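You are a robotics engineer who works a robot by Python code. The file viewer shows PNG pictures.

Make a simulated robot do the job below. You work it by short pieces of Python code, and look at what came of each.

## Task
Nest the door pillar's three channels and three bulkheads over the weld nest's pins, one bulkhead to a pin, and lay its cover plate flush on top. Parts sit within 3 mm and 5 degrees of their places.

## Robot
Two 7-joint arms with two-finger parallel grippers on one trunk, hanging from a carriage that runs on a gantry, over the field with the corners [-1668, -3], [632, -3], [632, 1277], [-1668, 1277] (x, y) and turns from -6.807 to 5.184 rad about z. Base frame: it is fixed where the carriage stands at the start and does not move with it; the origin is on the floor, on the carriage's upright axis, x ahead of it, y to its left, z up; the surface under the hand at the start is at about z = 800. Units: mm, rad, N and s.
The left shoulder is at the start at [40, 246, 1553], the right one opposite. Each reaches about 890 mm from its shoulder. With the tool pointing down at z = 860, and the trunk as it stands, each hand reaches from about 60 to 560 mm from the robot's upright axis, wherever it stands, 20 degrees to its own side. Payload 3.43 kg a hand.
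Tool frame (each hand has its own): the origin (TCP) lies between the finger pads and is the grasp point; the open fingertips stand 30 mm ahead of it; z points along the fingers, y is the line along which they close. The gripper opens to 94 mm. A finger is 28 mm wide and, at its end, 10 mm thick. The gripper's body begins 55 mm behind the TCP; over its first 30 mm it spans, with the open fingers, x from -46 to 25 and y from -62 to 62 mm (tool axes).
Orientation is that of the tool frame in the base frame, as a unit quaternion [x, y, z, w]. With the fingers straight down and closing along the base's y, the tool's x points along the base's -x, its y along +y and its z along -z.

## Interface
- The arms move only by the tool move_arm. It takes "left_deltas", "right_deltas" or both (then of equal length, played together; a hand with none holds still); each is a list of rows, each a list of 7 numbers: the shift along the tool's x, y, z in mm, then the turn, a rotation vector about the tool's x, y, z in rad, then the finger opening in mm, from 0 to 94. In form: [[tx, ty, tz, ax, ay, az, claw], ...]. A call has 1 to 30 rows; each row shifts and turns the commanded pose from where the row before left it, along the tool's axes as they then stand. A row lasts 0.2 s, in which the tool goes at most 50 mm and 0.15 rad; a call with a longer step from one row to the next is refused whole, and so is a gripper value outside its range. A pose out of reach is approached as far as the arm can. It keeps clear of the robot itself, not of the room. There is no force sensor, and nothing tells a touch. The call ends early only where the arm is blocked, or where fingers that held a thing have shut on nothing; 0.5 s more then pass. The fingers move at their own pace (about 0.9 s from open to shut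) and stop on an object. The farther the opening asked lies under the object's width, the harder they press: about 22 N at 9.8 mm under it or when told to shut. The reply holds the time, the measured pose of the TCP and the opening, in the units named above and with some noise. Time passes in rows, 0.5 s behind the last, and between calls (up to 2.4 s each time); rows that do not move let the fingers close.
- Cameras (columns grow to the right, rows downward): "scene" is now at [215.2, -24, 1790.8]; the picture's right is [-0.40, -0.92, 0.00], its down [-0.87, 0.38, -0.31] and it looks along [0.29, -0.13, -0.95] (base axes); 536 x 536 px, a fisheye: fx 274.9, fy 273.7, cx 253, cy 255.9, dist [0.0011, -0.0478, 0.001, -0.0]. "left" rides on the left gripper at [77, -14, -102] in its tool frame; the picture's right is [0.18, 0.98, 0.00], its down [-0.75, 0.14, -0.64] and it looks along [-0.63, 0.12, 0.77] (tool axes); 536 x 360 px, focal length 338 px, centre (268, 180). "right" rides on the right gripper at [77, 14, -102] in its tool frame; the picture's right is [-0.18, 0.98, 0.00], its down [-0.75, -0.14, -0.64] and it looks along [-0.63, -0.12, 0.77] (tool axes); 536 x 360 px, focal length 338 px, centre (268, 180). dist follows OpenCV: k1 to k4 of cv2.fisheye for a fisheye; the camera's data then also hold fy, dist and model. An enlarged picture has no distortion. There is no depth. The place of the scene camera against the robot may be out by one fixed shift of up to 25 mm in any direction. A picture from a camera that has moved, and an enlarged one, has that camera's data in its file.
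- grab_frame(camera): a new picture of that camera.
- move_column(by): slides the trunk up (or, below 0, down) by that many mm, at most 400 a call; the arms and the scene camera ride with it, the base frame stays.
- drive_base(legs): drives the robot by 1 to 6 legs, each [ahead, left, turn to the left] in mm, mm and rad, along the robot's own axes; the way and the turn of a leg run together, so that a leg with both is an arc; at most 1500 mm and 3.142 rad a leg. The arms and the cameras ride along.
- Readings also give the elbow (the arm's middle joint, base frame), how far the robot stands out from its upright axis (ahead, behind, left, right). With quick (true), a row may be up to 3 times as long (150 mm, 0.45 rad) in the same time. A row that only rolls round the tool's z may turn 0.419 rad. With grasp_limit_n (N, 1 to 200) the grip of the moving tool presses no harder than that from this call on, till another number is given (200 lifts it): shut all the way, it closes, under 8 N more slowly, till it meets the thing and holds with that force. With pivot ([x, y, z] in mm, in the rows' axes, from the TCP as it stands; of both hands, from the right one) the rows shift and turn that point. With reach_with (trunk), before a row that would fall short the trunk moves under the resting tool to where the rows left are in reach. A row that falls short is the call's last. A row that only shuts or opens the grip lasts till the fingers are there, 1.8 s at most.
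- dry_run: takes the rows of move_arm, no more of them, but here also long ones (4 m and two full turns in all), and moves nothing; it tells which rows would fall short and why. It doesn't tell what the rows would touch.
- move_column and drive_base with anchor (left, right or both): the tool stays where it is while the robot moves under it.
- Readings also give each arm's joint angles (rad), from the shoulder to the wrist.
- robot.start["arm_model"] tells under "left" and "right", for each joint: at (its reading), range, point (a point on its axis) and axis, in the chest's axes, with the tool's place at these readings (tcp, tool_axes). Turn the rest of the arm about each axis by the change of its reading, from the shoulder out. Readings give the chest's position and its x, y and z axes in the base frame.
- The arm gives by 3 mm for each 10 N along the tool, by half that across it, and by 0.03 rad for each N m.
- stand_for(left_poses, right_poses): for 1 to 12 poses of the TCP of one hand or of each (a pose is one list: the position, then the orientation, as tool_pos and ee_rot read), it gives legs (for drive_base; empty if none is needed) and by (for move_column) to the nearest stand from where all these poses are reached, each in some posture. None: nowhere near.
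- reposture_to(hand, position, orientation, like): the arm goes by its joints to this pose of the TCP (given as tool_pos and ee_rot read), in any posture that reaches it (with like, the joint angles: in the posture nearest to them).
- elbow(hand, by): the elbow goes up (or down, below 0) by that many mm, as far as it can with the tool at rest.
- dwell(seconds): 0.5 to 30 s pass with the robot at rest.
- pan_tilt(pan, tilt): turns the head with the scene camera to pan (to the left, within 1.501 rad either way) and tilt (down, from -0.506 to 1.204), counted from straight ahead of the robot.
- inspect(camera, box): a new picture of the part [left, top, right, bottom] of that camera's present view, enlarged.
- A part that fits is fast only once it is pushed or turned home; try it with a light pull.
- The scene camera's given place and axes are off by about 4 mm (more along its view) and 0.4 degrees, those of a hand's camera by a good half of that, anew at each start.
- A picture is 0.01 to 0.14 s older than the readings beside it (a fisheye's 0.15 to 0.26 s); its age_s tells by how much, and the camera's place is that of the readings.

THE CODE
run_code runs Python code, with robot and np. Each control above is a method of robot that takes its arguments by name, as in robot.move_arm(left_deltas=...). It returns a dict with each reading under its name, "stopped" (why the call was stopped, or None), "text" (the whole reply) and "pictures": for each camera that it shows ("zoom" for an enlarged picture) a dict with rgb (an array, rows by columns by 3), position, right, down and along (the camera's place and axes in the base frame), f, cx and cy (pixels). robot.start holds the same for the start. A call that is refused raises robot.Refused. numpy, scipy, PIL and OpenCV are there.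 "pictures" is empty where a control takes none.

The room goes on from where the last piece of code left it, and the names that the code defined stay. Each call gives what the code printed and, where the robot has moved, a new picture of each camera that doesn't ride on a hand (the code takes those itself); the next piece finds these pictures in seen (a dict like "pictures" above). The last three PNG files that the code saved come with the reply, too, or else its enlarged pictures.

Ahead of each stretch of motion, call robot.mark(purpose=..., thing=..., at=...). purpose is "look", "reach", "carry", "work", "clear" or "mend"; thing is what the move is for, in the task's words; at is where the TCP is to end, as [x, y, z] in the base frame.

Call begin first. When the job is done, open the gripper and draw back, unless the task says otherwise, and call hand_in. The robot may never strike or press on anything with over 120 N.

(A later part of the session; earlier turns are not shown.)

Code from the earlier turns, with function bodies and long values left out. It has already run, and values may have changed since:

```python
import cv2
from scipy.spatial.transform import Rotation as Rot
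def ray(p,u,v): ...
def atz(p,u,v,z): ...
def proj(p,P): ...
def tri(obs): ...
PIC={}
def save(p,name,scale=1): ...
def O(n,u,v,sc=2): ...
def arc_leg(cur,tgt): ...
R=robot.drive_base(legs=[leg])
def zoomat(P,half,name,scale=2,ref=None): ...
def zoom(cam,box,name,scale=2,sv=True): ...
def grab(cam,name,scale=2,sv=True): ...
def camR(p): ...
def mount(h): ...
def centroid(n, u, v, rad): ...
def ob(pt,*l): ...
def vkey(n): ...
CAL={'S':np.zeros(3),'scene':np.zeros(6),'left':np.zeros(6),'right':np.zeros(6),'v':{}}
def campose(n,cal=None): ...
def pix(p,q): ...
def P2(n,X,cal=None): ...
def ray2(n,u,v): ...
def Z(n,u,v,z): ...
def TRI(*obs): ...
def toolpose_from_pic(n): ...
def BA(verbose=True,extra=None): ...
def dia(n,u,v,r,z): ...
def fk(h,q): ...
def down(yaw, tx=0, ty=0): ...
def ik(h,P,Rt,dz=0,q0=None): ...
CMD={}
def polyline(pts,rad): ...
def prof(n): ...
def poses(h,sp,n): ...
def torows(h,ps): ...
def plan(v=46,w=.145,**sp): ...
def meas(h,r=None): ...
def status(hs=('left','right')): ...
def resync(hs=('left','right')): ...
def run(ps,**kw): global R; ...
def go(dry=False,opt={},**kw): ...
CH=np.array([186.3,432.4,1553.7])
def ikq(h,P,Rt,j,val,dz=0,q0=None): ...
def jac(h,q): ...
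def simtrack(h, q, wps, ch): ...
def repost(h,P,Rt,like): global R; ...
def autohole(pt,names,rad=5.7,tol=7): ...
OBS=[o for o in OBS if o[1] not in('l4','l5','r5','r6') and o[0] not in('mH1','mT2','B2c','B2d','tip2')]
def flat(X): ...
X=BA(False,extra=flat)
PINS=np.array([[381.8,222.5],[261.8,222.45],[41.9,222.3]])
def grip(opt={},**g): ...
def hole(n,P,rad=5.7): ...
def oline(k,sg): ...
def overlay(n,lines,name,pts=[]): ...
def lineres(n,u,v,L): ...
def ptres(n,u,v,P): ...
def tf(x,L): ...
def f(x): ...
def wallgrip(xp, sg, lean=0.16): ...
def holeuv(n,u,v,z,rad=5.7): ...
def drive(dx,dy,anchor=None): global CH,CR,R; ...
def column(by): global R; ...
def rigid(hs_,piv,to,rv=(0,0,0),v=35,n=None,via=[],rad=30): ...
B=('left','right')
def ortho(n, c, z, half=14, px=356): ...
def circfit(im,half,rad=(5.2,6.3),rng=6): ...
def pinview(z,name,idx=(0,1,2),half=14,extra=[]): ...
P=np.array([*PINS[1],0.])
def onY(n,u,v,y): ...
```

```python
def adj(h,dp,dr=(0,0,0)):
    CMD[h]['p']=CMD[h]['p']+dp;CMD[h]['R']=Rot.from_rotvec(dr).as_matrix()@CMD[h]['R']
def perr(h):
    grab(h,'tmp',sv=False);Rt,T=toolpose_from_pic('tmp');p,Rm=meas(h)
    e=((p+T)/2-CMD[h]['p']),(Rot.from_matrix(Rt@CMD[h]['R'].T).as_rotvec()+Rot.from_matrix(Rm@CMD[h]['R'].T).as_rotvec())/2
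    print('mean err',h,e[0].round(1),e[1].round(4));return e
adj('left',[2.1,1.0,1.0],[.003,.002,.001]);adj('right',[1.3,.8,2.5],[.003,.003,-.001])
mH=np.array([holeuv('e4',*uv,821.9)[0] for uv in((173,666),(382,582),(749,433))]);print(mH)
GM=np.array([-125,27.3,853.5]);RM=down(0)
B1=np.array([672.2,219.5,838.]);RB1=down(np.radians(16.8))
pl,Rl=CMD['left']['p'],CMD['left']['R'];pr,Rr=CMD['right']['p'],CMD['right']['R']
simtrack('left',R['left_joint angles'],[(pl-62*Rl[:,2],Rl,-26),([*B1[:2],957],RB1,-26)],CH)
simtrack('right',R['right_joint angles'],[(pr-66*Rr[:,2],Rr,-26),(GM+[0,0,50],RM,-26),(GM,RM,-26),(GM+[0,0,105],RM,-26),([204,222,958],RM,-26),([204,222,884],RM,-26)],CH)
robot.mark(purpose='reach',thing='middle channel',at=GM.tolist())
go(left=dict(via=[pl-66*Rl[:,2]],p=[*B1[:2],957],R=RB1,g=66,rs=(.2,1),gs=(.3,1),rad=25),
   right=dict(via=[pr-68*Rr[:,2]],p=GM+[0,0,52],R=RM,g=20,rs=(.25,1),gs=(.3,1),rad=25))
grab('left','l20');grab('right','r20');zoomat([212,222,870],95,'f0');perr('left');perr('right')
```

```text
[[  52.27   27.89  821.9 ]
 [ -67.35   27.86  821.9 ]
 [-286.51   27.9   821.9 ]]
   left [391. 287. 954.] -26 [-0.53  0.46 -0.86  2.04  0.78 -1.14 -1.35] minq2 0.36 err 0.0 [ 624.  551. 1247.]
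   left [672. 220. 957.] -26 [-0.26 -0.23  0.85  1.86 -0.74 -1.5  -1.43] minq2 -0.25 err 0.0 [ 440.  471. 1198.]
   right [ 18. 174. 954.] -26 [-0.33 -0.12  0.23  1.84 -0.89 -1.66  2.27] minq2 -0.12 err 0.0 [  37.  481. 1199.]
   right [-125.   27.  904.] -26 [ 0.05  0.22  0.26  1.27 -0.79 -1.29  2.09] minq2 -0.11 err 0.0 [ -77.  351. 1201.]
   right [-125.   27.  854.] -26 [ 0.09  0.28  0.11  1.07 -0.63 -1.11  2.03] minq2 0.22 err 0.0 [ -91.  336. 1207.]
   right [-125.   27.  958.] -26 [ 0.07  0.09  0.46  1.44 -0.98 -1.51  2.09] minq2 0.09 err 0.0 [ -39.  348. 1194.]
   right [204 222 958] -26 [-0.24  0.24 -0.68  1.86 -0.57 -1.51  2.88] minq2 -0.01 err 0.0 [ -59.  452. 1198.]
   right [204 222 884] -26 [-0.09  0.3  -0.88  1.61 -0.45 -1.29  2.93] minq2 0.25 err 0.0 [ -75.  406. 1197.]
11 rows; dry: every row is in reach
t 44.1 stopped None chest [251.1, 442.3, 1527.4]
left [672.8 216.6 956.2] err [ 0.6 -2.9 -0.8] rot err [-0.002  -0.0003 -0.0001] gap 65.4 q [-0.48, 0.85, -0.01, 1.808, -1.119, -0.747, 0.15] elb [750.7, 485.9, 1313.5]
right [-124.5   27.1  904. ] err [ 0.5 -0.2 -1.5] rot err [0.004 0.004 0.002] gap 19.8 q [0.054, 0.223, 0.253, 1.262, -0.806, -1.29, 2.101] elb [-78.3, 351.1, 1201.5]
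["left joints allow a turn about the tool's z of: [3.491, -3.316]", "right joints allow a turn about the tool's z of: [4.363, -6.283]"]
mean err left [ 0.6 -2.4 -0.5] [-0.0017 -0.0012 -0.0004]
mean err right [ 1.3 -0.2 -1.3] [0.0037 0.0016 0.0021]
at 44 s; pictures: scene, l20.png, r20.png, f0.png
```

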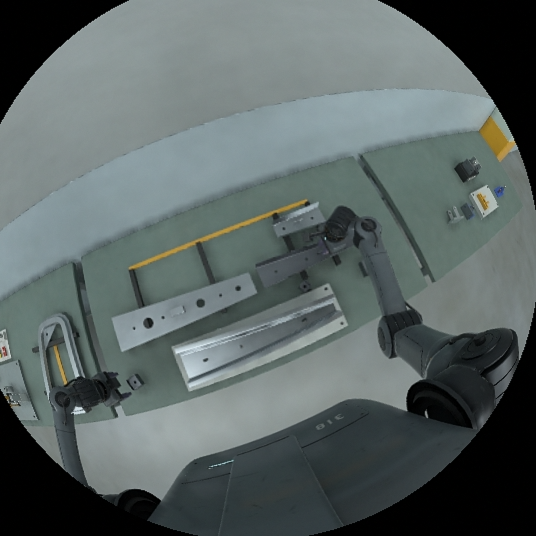

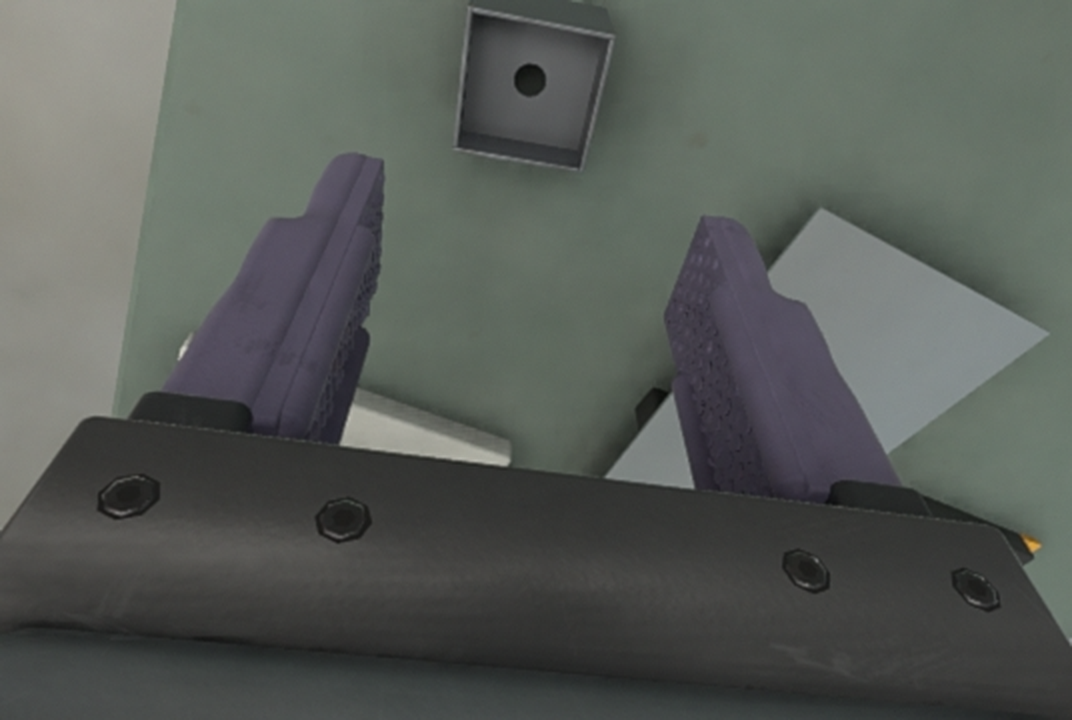

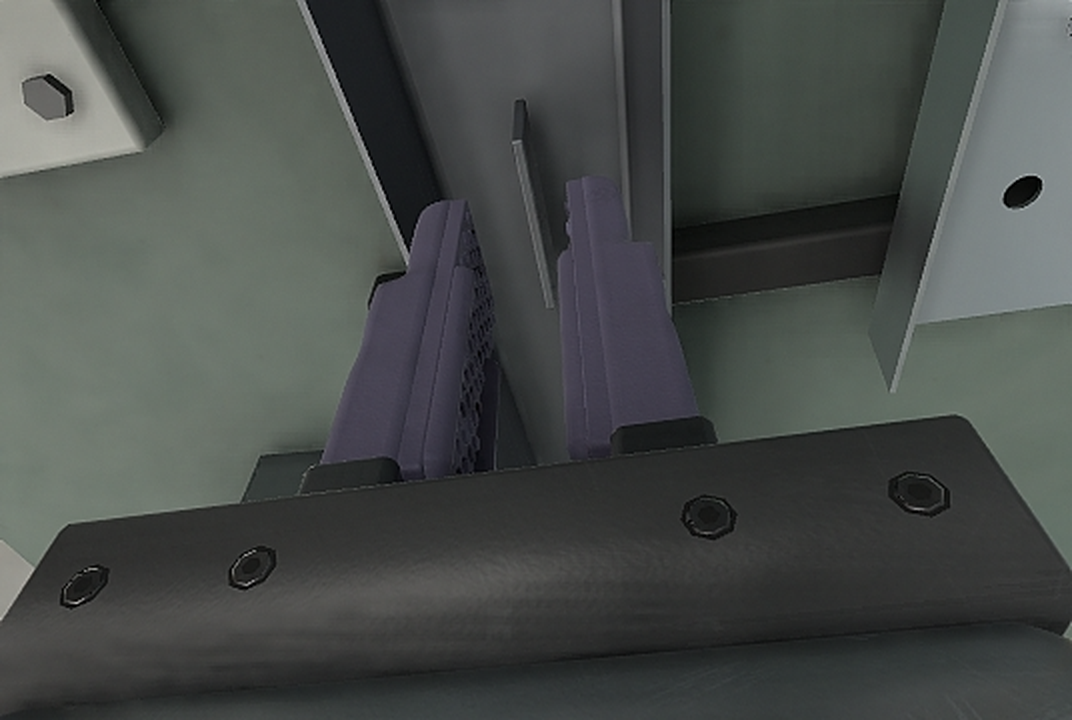

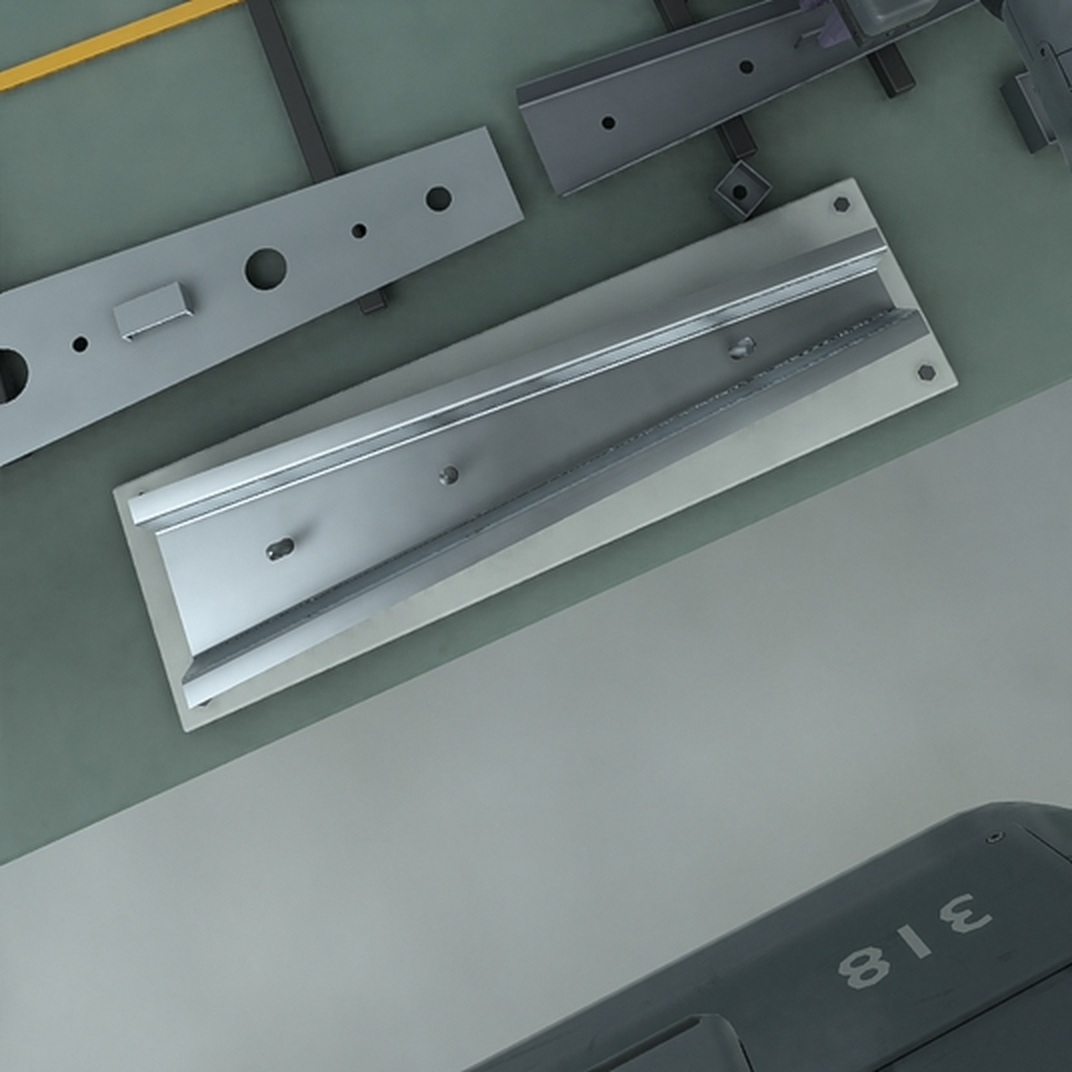

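```python
grab('left','l20',sv=False);grab('right','r20',sv=False);perr('left');perr('right')
zoomat([41,223,870],25,'f1');zoomat([321,223,870],38,'f2')
ob('boltC',('f0',842,204),('r20',44,98),('r16',709,305))
ob('cvH2',('f0',80,344,7));ob('cvH3',('f0',359,231,7));ob('cvB',('f0',265,269,21));ob('cvC',('f0',438,198,13))
ob('mH2',('e4',382,582,10),('r16',1059,231,15));ob('mH1',('e4',173,666,10),('a5',277,334,15));ob('mH3',('e4',749,433,10),('b5',579,347,21))
ob('sH2',('e4',228,372,10));ob('sH1',('e4',425,296,9),('b4',715,516,20),('r20',1022,191,19))
ob('tip3',('r19',238,319),('r17',338,195));ob('tip1',('l19',799,433),('l17',714,307))
ob('B1a',('l20',467,8));ob('B1b',('l20',614,35));ob('B1c',('l20',583,170));ob('B1d',('l20',453,150));ob('B1h',('l20',530,80,17))
ob('cv1',('l20',821,208));ob('cv2',('l20',1050,333))
ob('mF1',('r20',517,141),('b6',714,470),('e5',445,545),('r16',1068,368));ob('mF2',('r20',550,307),('b6',894,398),('e5',627,473),('r16',1036,455))
ob('B2a',('r19',934,300),('r16',877,173));ob('B2b',('r19',816,345),('r16',791,217));ob('B2c',('r19',763,265),('r16',747,149),('a3',761,510));ob('B2d',('r19',890,206),('r16',840,94),('a3',838,412))
def flat2(X):
    r=list(flat(X))
    for g in(['mH1','mH2','mH3'],['sH1','sH2'],['B1a','B1b','B1c','B1d'],['B2a','B2b','B2c','B2d'],['mF1','mF2']):
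        z=np.array([X[k][2] for k in g]);r+=list((z-z.mean())/.25)
    return np.array(r)
X=BA(False,extra=flat2)
for k in 'tip1 tip2 tip3 p1a cvH1 cvH2 cvH3 mH1 mH2 mH3 mF1 mF2 sH1 sH2 sF1 B1a B1b B1c B1d B1h B1e B2a B2b B2c B2d boltC'.split():print(k,X[k].round(1),[round(float(np.linalg.norm(P2(o[1],X[k])-o[2:4])),1) for o in OBS if o[0]==k])
for k,v in CAL['v'].items():print(k[0],k[3],v.round(2))
print(Z('r20',520,100,X['mH2'][2]),Z('r20',512,141,X['mF1'][2]),Z('r20',523,141,X['mF1'][2]))
```

```text
mean err left [ 0.6 -2.4 -0.5] [-0.0017 -0.0012 -0.0004]
mean err right [ 1.3 -0.2 -1.3] [0.0037 0.0016 0.0021]
cost 63.30983177275931 326
S [ -6.24   4.84 -10.38]
scene [-0.48 -5.25  6.26 -1.15 -2.04 -0.59]
left [-0.02  0.24  2.65 -2.19 -0.15 -0.23]
right [ 1.26  0.5   1.72  1.6   3.43 -1.62]
g [ 13.1  47.8  29.7  13.2  28.7  24.2  39.1  21.5 -64.2   7.4 -67.  -56.9]
tip1 [382.1 222.2 909.8] [1.9, 0.6, 1.9, 1.1]
tip2 [262.  222.2 909.8] [0.3, 0.8, 0.6]
tip3 [ 42.1 221.7 909.8] [2.3, 0.5, 0.7, 1.3]
p1a [399.1 262.3 848.9] [0.4, 0.9, 0.6, 0.7]
cvH1 [602.   32.5 820.8] [0.6, 0.4, 0.2, 0.3, 0.3]
cvH2 [482.   32.4 820.9] [0.6, 0.6, 0.7, 0.6, 0.2, 0.1, 0.4]
cvH3 [262.1  32.1 820.9] [0.5, 0.6, 0.3, 0.3, 0.6]
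mH1 [ 52.6  27.1 820.9] [0.3, 0.2]
mH2 [-67.2  27.1 820.9] [0.1, 0.9, 0.5, 1.5]
mH3 [-286.4   26.7  820.9] [0.2, 0.1]
mF1 [-109.2   27.2  850. ] [0.4, 1.3, 1.1, 2.2]
mF2 [-157.7   27.6  850. ] [0.3, 0.4, 1.1, 1.0]
sH1 [-161.5 -112.7  821.4] [0.1, 0.1, 0.2]
sH2 [ -42.  -112.5  821.4] [0.2, 0.5, 0.5, 0.3]
sF1 [ -79.7 -112.4  849.4] [3.4, 3.4, 1.5]
B1a [686.8 247.3 832.5] [1.0, 0.6, 1.9]
B1b [700.2 204.3 832.4] [1.1, 1.1, 0.5]
B1c [657.2 191.1 832.4] [0.9, 0.5, 1.5]
B1d [643.9 234.2 832.5] [0.9, 0.3, 1.1]
B1h [672.1 219.3 817.2] [0.3, 0.5, 0.2]
B1e [643.3 233.9 801. ] [0.1, 0.2]
B2a [-26.5  94.9 833.9] [1.9, 0.9, 2.2, 1.6]
B2b [-39.4 122.8 833.9] [1.1, 1.2, 0.8, 2.8]
B2c [-10.9 136.1 833.8] [1.3, 0.3, 1.5]
B2d [  2.  107.7 833.9] [0.7, 2.9, 1.4]
boltC [-86.8 153.8 819.4] [0.9, 1.0, 1.0, 1.0, 1.9, 1.9]
left 1200.3 [-0.03 -0.14 -0.1   0.13  0.12 -0.05]
left 990.7 [-0.39  0.05  0.13 -0.03 -0.34  0.05]
left 1031.4 [ 0.1   0.15 -0.01 -0.15  0.1   0.05]
left 1201.1 [ 0.06  0.01 -0.    0.11  0.34 -0.14]
left 1012.1 [-0.08  0.24  0.12 -0.33 -0.04 -0.17]
left 1058.8 [-0.02  0.01  0.16 -0.06 -0.26  0.1 ]
right 1006.4 [ 0.16  0.03  0.28 -0.13  0.3  -0.04]
right 986.9 [ 0.25 -0.34 -0.21  0.28  0.36 -0.04]
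right 1031.0 [-0.25  0.01 -0.07  0.01 -0.22 -0.05]
right 1062.6 [-0.6   0.26  0.19 -0.4  -0.8  -0.06]
right 1196.1 [-0.39 -0.04 -0.42  0.36 -0.68 -0.3 ]
right 1017.2 [ 0.21 -0.02  0.24 -0.05  0.53 -0.17]
right 1195.9 [ 0.41 -0.07 -0.19  0.18  0.82  0.58]
scene 1790.8 [-0.21  0.24  0.12 -0.89 -0.64  0.5 ]
scene 1641.1 [ 0.16  0.01  0.02  0.    0.29 -0.15]
scene 1790.8 [-0.01 -0.06 -0.16  0.12  0.06 -0.22]
scene 1764.9 [ 0.03 -0.05 -0.01  0.11  0.07 -0.05]
scene 1764.9 [ 0.02 -0.13  0.03  0.3   0.05  0.02]
[-109.54009543   27.17633954  820.86814315] [-108.87020283   28.39153119  850.04246129] [-109.3309527    25.84063327  850.04246129]
at 44 s; pictures: f1.png, f2.png
```

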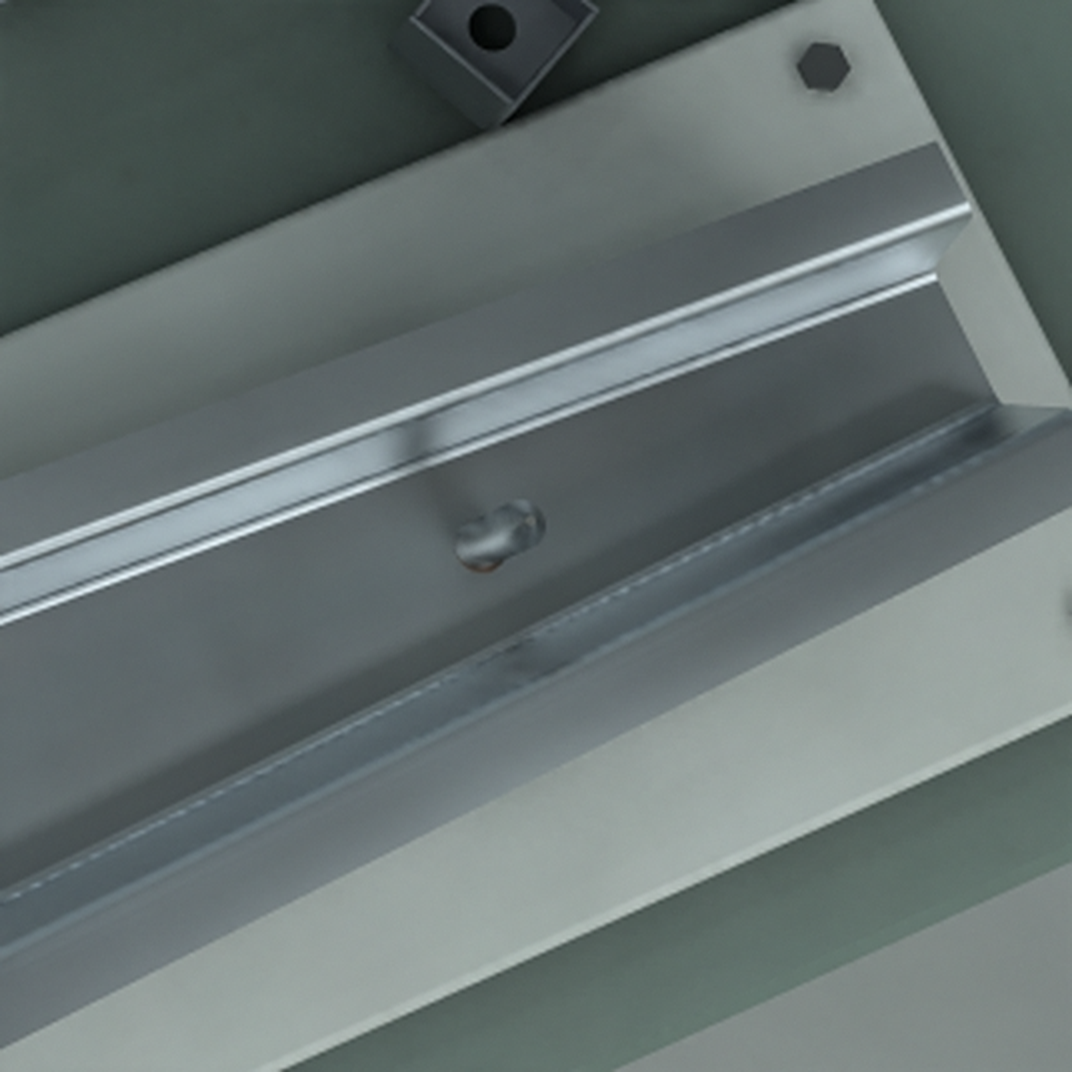

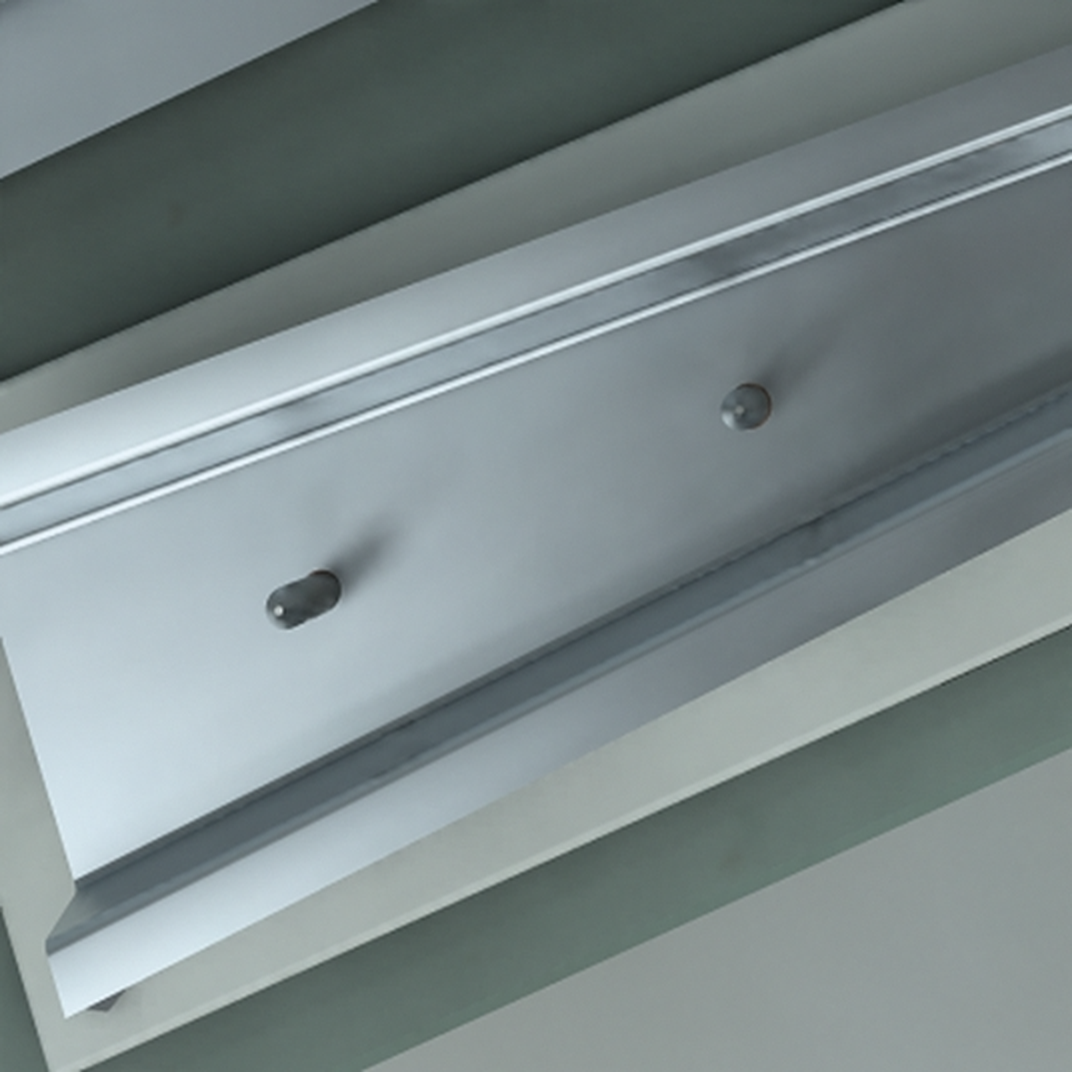

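```python
print(Z('f2',278,611,910),Z('f2',740,410,910),Z('f1',527,523,910))
PINS=np.array([[382.0,222.25],[262.0,222.1],[42.1,221.85]]);ZTIP=910.
adj('right',[1.0,-.2,-1.1],[.003,.002,.001])
GM=np.array([-123.2,27.2,853.3])
go(right=dict(p=GM,R=RM,g=17,rs=(0,.4)),v=16)
perr('right')
grip(right=0)
grab('right','r21',sv=False);zoomat([-120,28,835],70,'f3',);perr('right')
robot.mark(purpose='carry',thing='middle channel',at=[206,222,884])
go(right=dict(p=GM+[0,0,20]),v=8)
grab('right','r22',sv=False);zoomat([-120,28,835],70,'f4');perr('right')
save(np.vstack([PIC[n]['rgb'] for n in('r21','r22')]),'cmp',1.6)
```

```text
[382.35504922 222.13675244 910.        ] [262.11564888 222.14149243 910.        ] [ 43.65892104 222.01960921 910.        ]
4 rows; dry: every row is in reach
t 45.3 stopped None chest [251.2, 442.3, 1527.4]
right [-123.8   25.7  854.2] err [-0.6 -1.5  0.9] rot err [-0.006 -0.006  0.002] gap 16.6 q [0.096, 0.288, 0.098, 1.065, -0.656, -1.1, 2.058] elb [-92.6, 331.9, 1207.9]
["right joints allow a turn about the tool's z of: [4.189, -6.283]"]
mean err right [ 0.4 -1.1  0.4] [-0.0052 -0.0063  0.0029]
t 46.1 stopped None chest [251.1, 442.3, 1527.4]
right [-123.5   26.7  855.9] err [-0.3 -0.5  2.6] rot err [-0.002 -0.004 -0.002] gap 3.1 q [0.096, 0.286, 0.103, 1.065, -0.656, -1.107, 2.061] elb [-90.6, 335.4, 1209.3]
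["right joints allow a turn about the tool's z of: [4.189, -6.283]"]
mean err right [-0.4 -0.8  2. ] [-0.0017 -0.0053 -0.0019]
4 rows; dry: every row is in reach
t 47.4 stopped None chest [251.4, 442.5, 1527.4]
right [-121.9   27.7  875.3] err [1.3 0.5 2. ] rot err [-0.004 -0.002 -0.004] gap 3.1 q [0.07, 0.267, 0.155, 1.157, -0.714, -1.178, 2.087] elb [-88.6, 342.6, 1205.6]
["right joints allow a turn about the tool's z of: [4.189, -6.283]"]
mean err right [ 1.2 -0.3  1.6] [-0.0035 -0.0014 -0.0031]
at 47 s; pictures: scene, f3.png, f4.png, cmp.png
```

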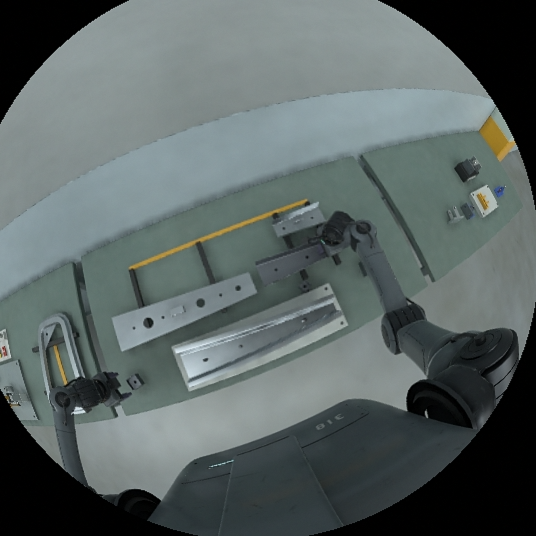

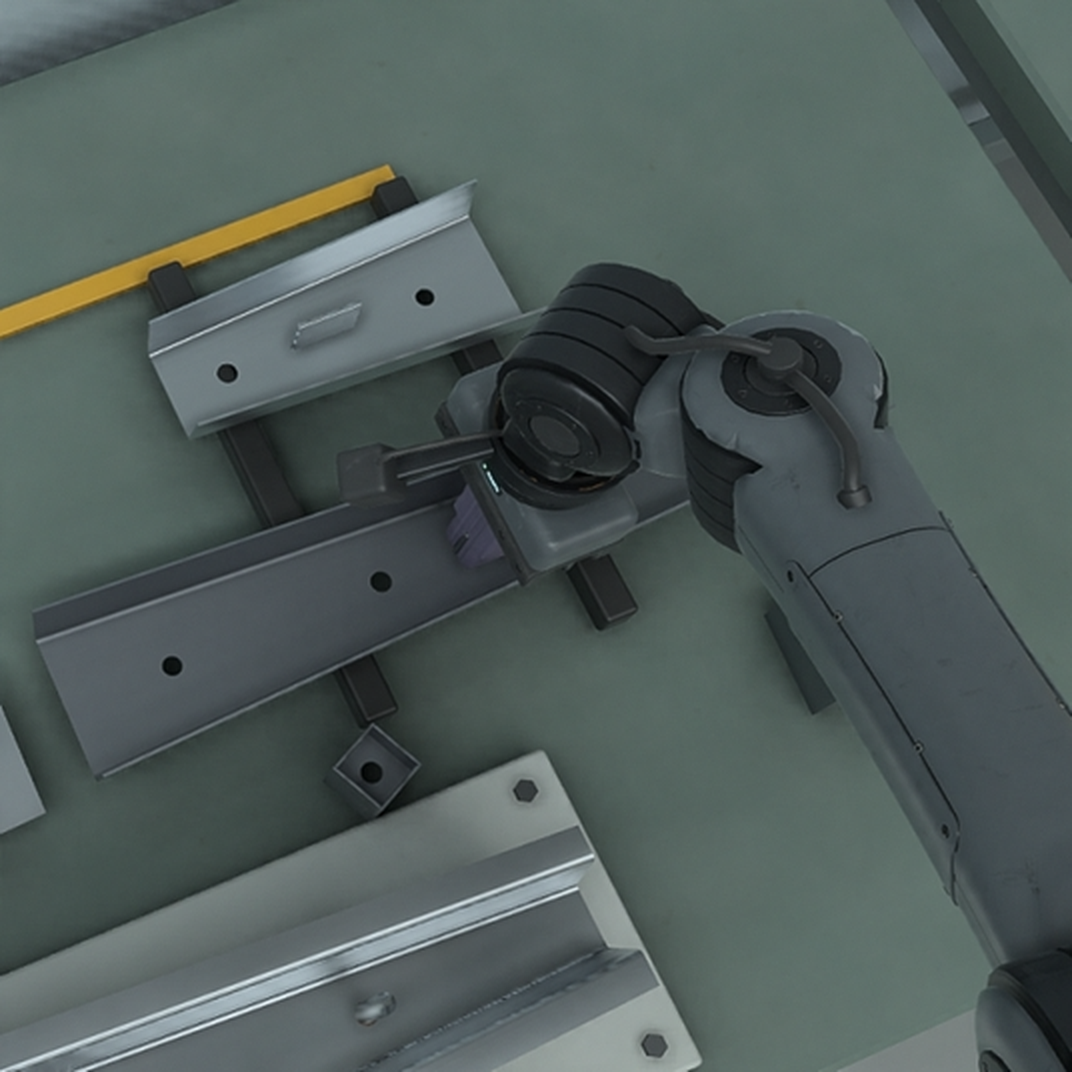

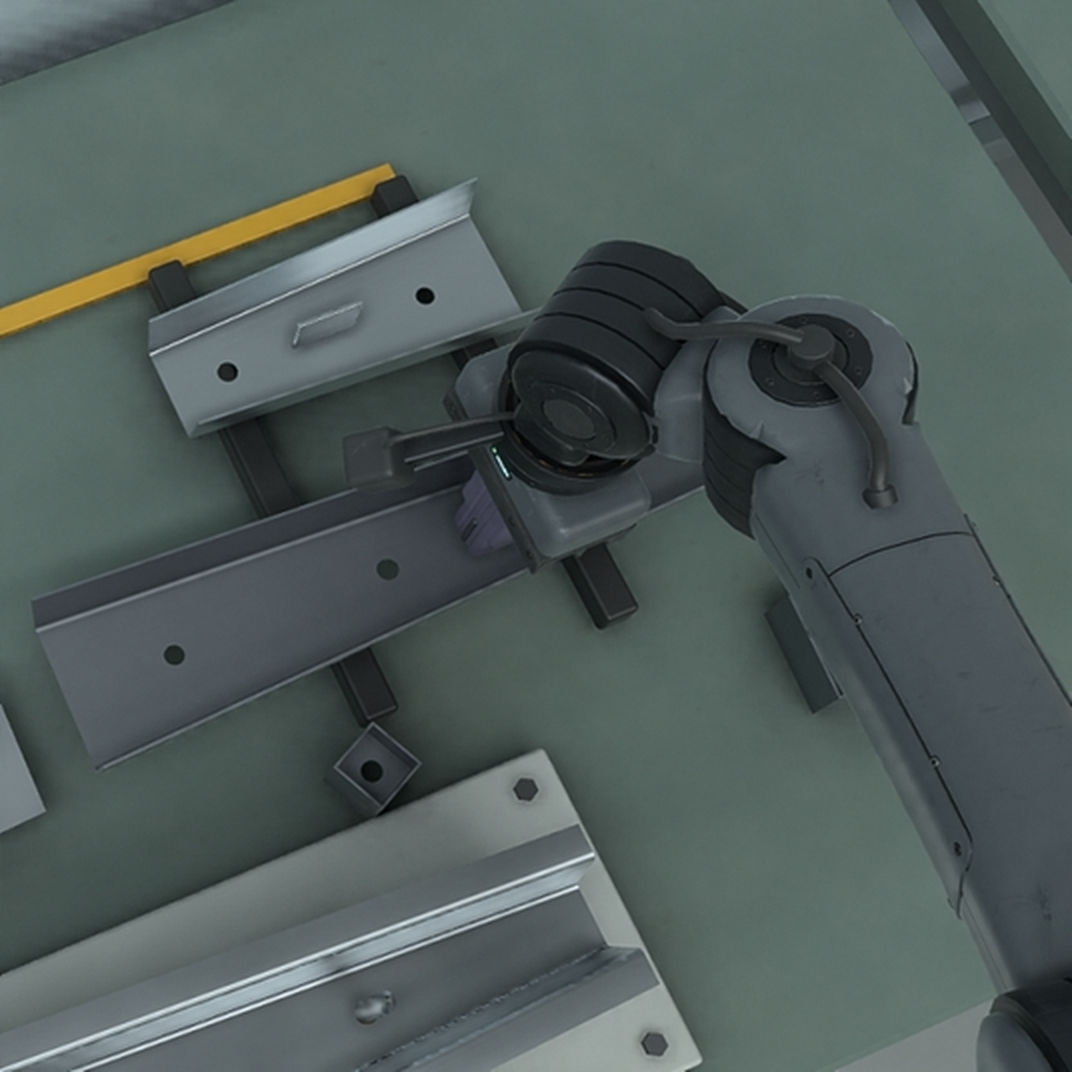

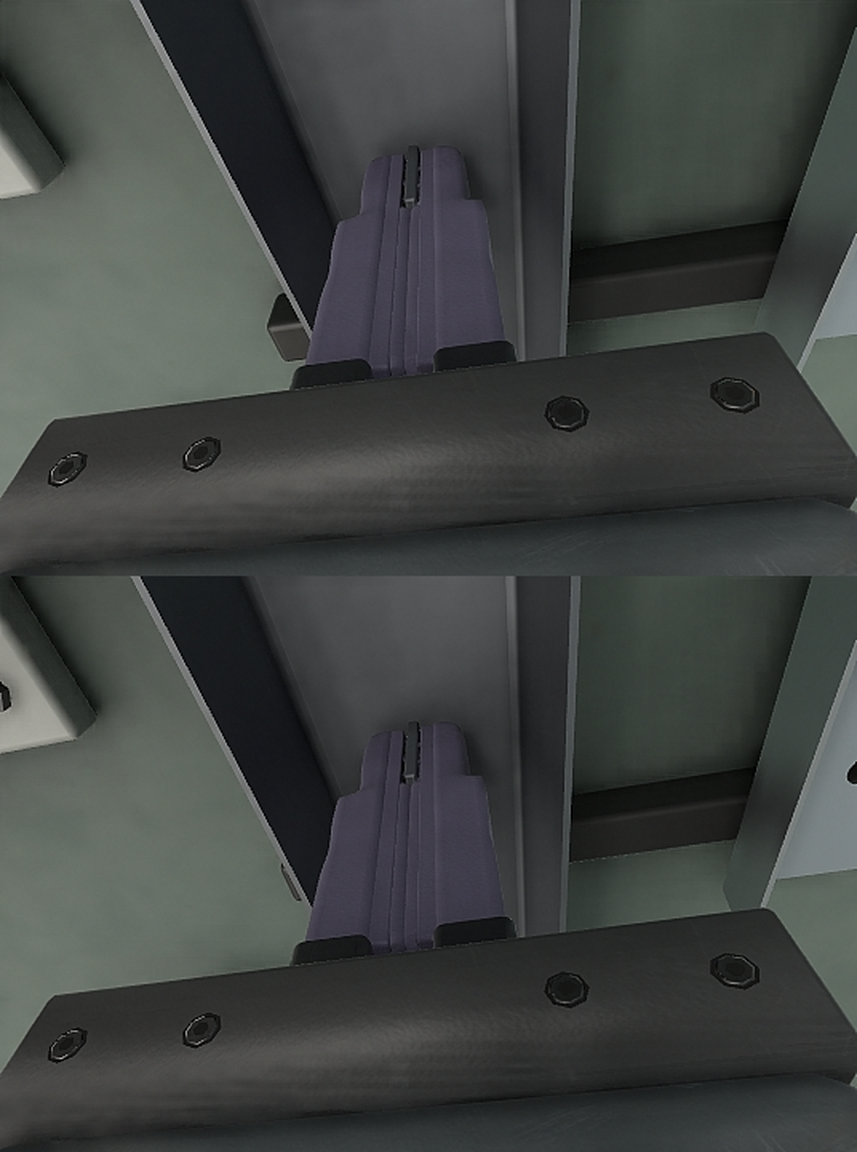

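```python
grab('right','r23',sv=False);zoomat([-120,28,835],70,'f5')
def shift(a,b,box):
    x0,y0,x1,y1=box;A=cv2.cvtColor(PIC[a]['rgb'],cv2.COLOR_RGB2GRAY).astype('f4');Bq=cv2.cvtColor(PIC[b]['rgb'],cv2.COLOR_RGB2GRAY).astype('f4')
    W=np.array([[1,0,x0],[0,1,y0]],'f4');cc,W=cv2.findTransformECC(A[y0:y1,x0:x1],Bq,W,cv2.MOTION_TRANSLATION);return round(cc,3),(W[:,2]-[x0,y0]).round(2)
print(shift('r21','r22',(248,84,268,132)),shift('r21','r23',(248,84,268,132)))
for n,dz in(('f3',0),('f4',20),('f5',20)):print(n,[hole(n,X[k]+[0,0,dz+.4])[0] for k in('mH1','mH2')],hole(n,X['sH2'])[0]-X['sH2'])
h1,h2=[hole('f5',X[k]+[0,0,20.4])[0] for k in('mH1','mH2')]
yaw=np.arctan2(*(h1-h2)[1::-1]);print(yaw)
assert abs(yaw)<.02
P=np.array([*PINS[1],0.])
rigid(['right'],h2,P+[0,0,921],[0,0,-yaw],via=[[h2[0]+15,h2[1]+12,928]],rad=45,v=38)
grab('right','r24');zoomat([212,222,922],100,'f6');perr('right')
```

```text
(0.987, array([0.07, 0.04])) (0.987, array([0.06, 0.04]))
f3 [array([ 53.11,  26.4 , 821.28]), array([-66.41,  26.59, 821.27])] [0.49097624 0.12729733 0.00489792]
f4 [array([ 53.95,  26.26, 841.28]), array([-65.8 ,  26.64, 841.27])] [0.66097624 0.05729733 0.00489792]
f5 [array([ 53.96,  26.26, 841.28]), array([-65.82,  26.63, 841.27])] [0.65097624 0.05729733 0.00489792]
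-0.003088986668663244
15 rows every row is in reach
t 51.6 stopped None chest [251.2, 442.3, 1527.3]
right [204.9 219.6 955.2] err [ 0.3 -2.9  2.2] rot err [ 0.     -0.002  -0.0011] gap 3.1 q [-0.25, 0.255, -0.724, 1.866, -0.311, -1.506, 2.658] elb [-59.2, 456.5, 1198.8]
["right joints allow a turn about the tool's z of: [1.92, -6.283]"]
mean err right [ 0.4 -2.7  2.2] [-0.0002 -0.0023 -0.0016]
at 52 s; pictures: scene, f5.png, r24.png, f6.png
```

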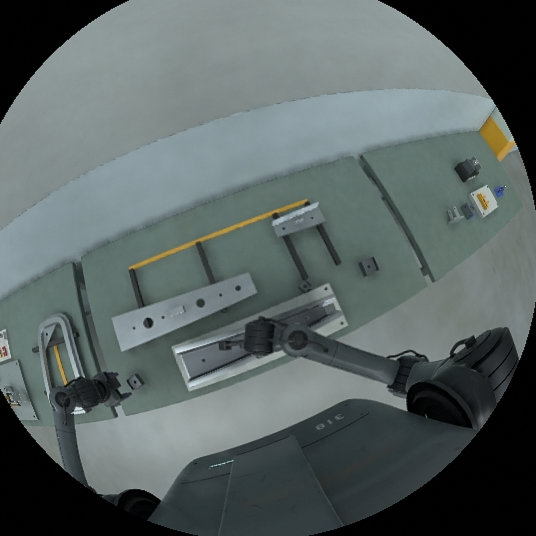

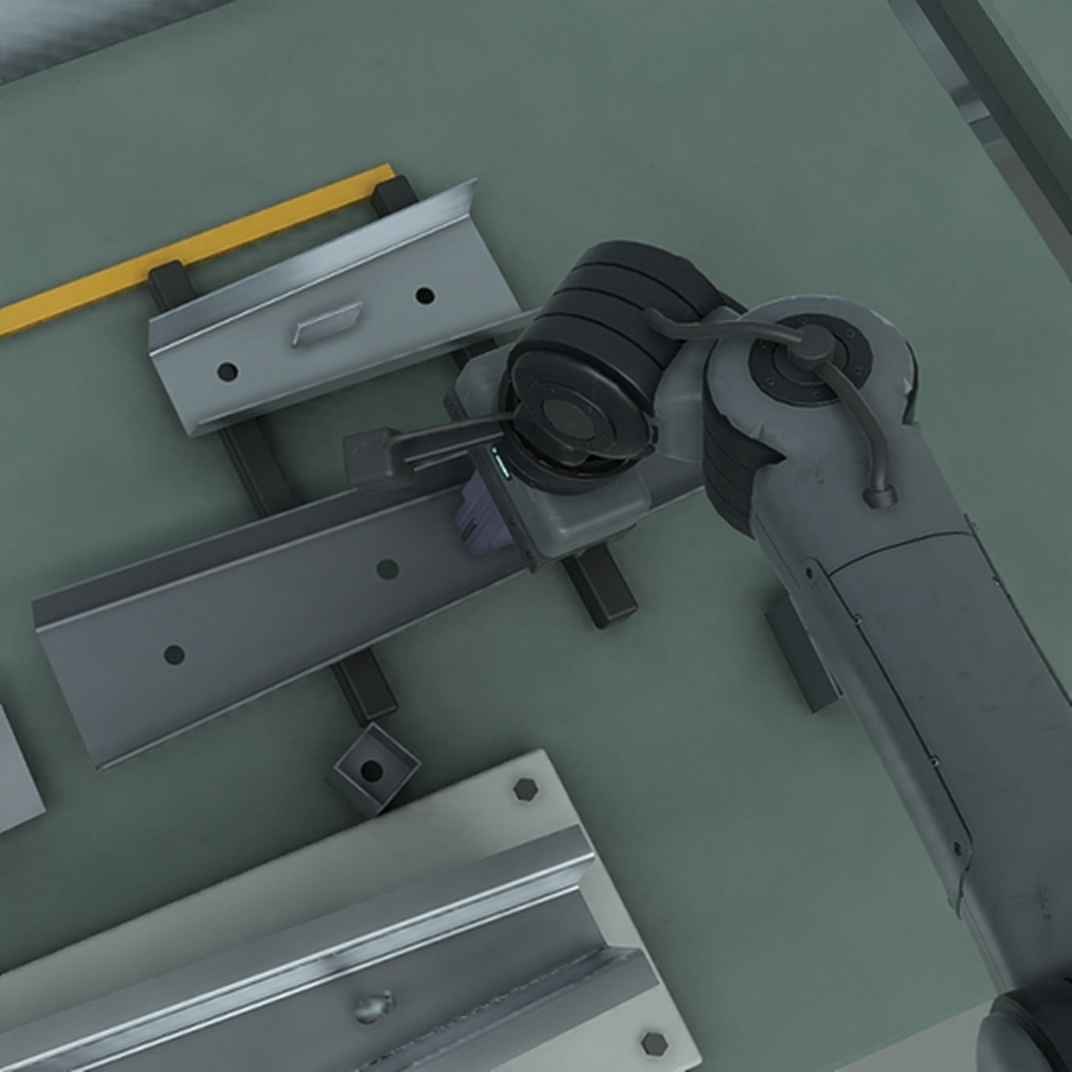

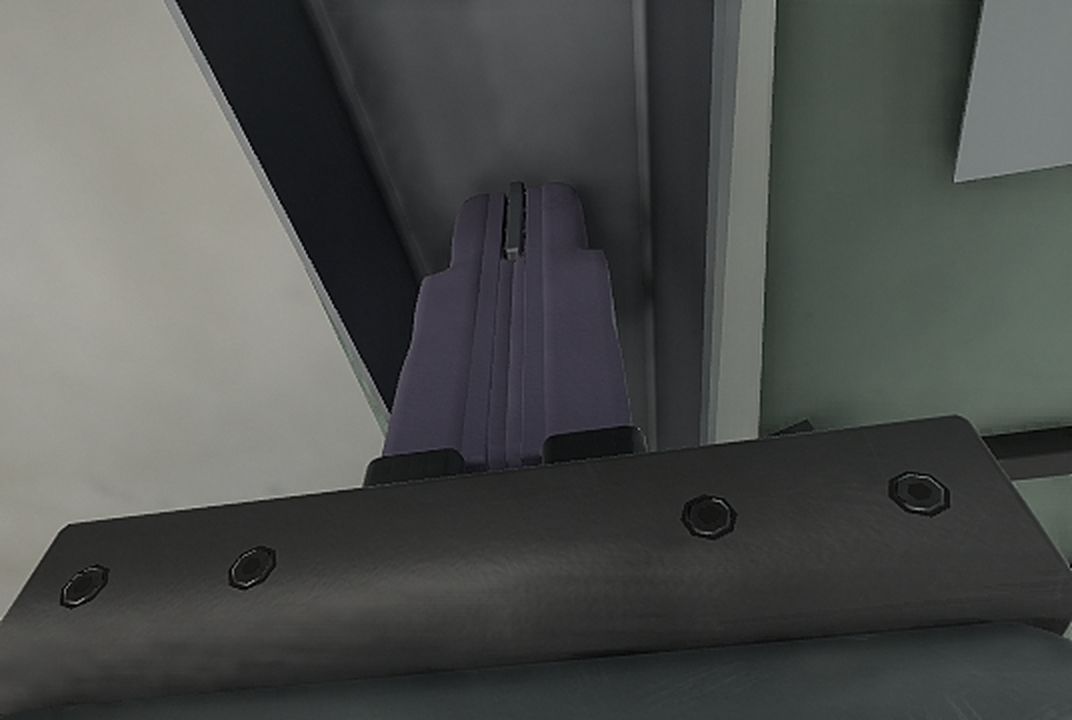

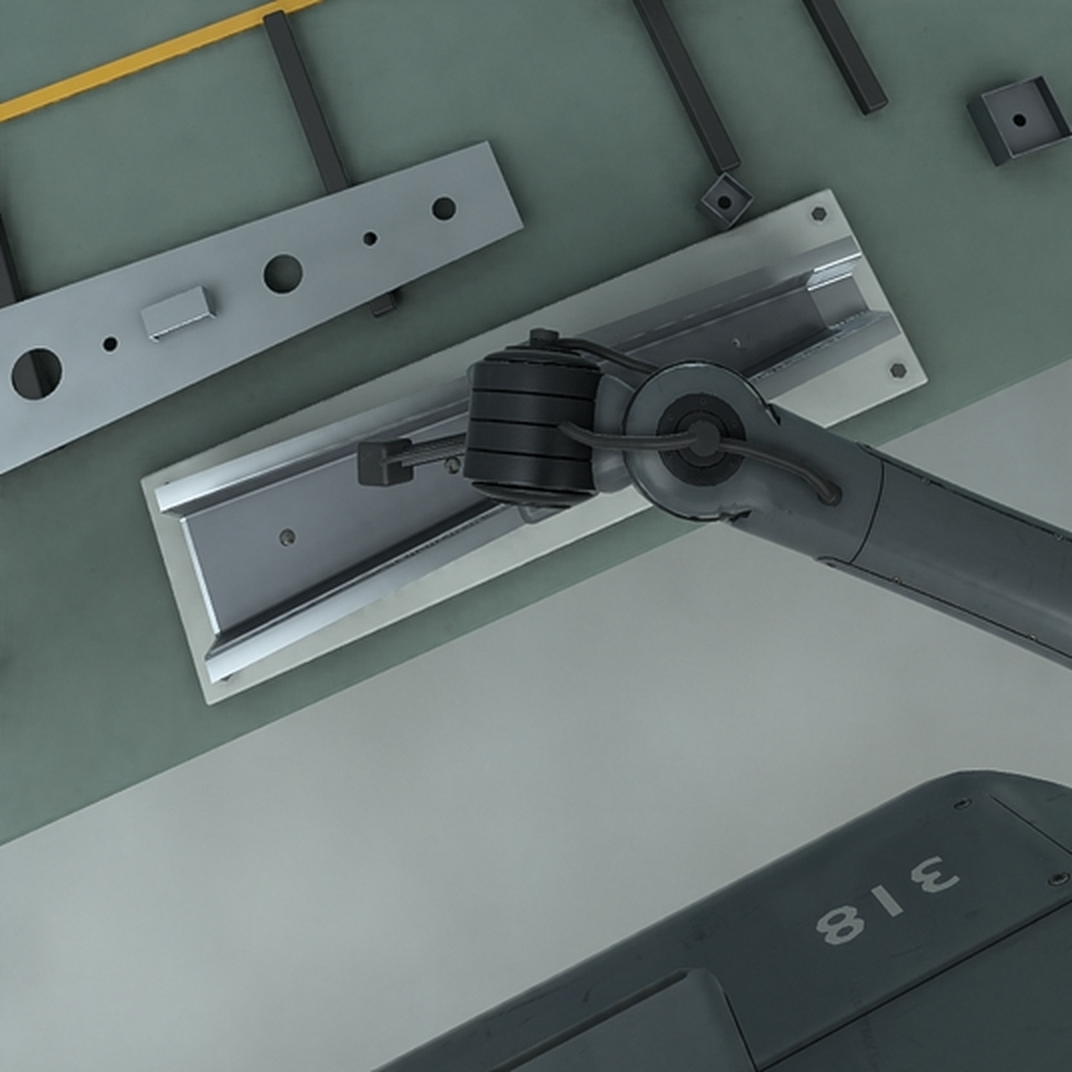

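```python
off=pinview(921.5,'f7',extra=[X['cvH3']]);perr('right');grab('right','r25',sv=False);print(shift('r21','r25',(248,84,268,132)))
```

```text
[382.  222.2] hole offset (x,y) [-1.76 -1.3 ] r 5.3
[262.  222.1] hole offset (x,y) [-1.7  -1.36] r 5.8
[ 42.1 221.8] hole offset (x,y) [ 5.62 -0.04] r 5.2
[262.1  32.1] hole offset (x,y) [ 0.76 -0.16] r 5.7
mean err right [ 0.4 -2.7  2.2] [-0.0002 -0.0023 -0.0016]
(0.945, array([-0.02,  0.1 ]))
at 52 s; pictures: f7.png
```

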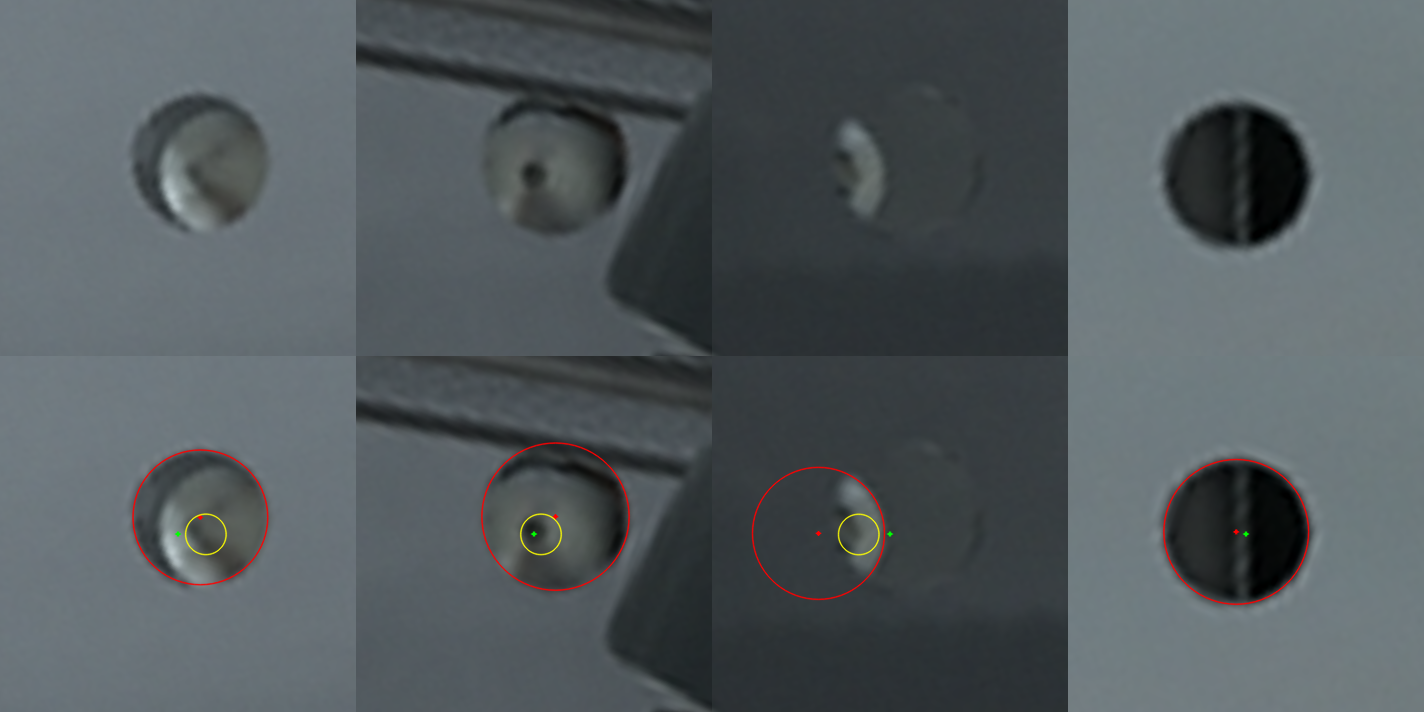

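```python
rigid(['right'],P+[-2.3,-1.0,921],P+[0,0,851.5],via=[P+[0,0,915]],rad=3,v=8)
perr('right');grab('right','r26');print(shift('r21','r26',(248,84,268,132)))
zoomat([212,222,870],95,'f8');off=pinview(852,'f9')
```

```text
12 rows every row is in reach
t 54.2 stopped None chest [250.9, 442.5, 1527.1]
right [206.9 222.5 886.9] err [-0.  -1.   3.4] rot err [ 0.     -0.002  -0.0051] gap 3.1 q [-0.18, 0.257, -0.822, 1.635, -0.166, -1.318, 2.601] elb [-62.4, 436.2, 1196.2]
["right joints allow a turn about the tool's z of: [1.745, -6.283]"]
mean err right [-0.4 -1.8  3.6] [ 0.0002 -0.0029 -0.0046]
(0.953, array([-0.09,  0.16]))
[382.  222.2] hole offset (x,y) [ 5.44 -0.88] r 5.2
[262.  222.1] hole offset (x,y) [ 1.18 -1.06] r 6.2
[ 42.1 221.8] hole offset (x,y) [ 0.82 -0.04] r 5.3
at 54 s; pictures: scene, r26.png, f8.png, f9.png
```

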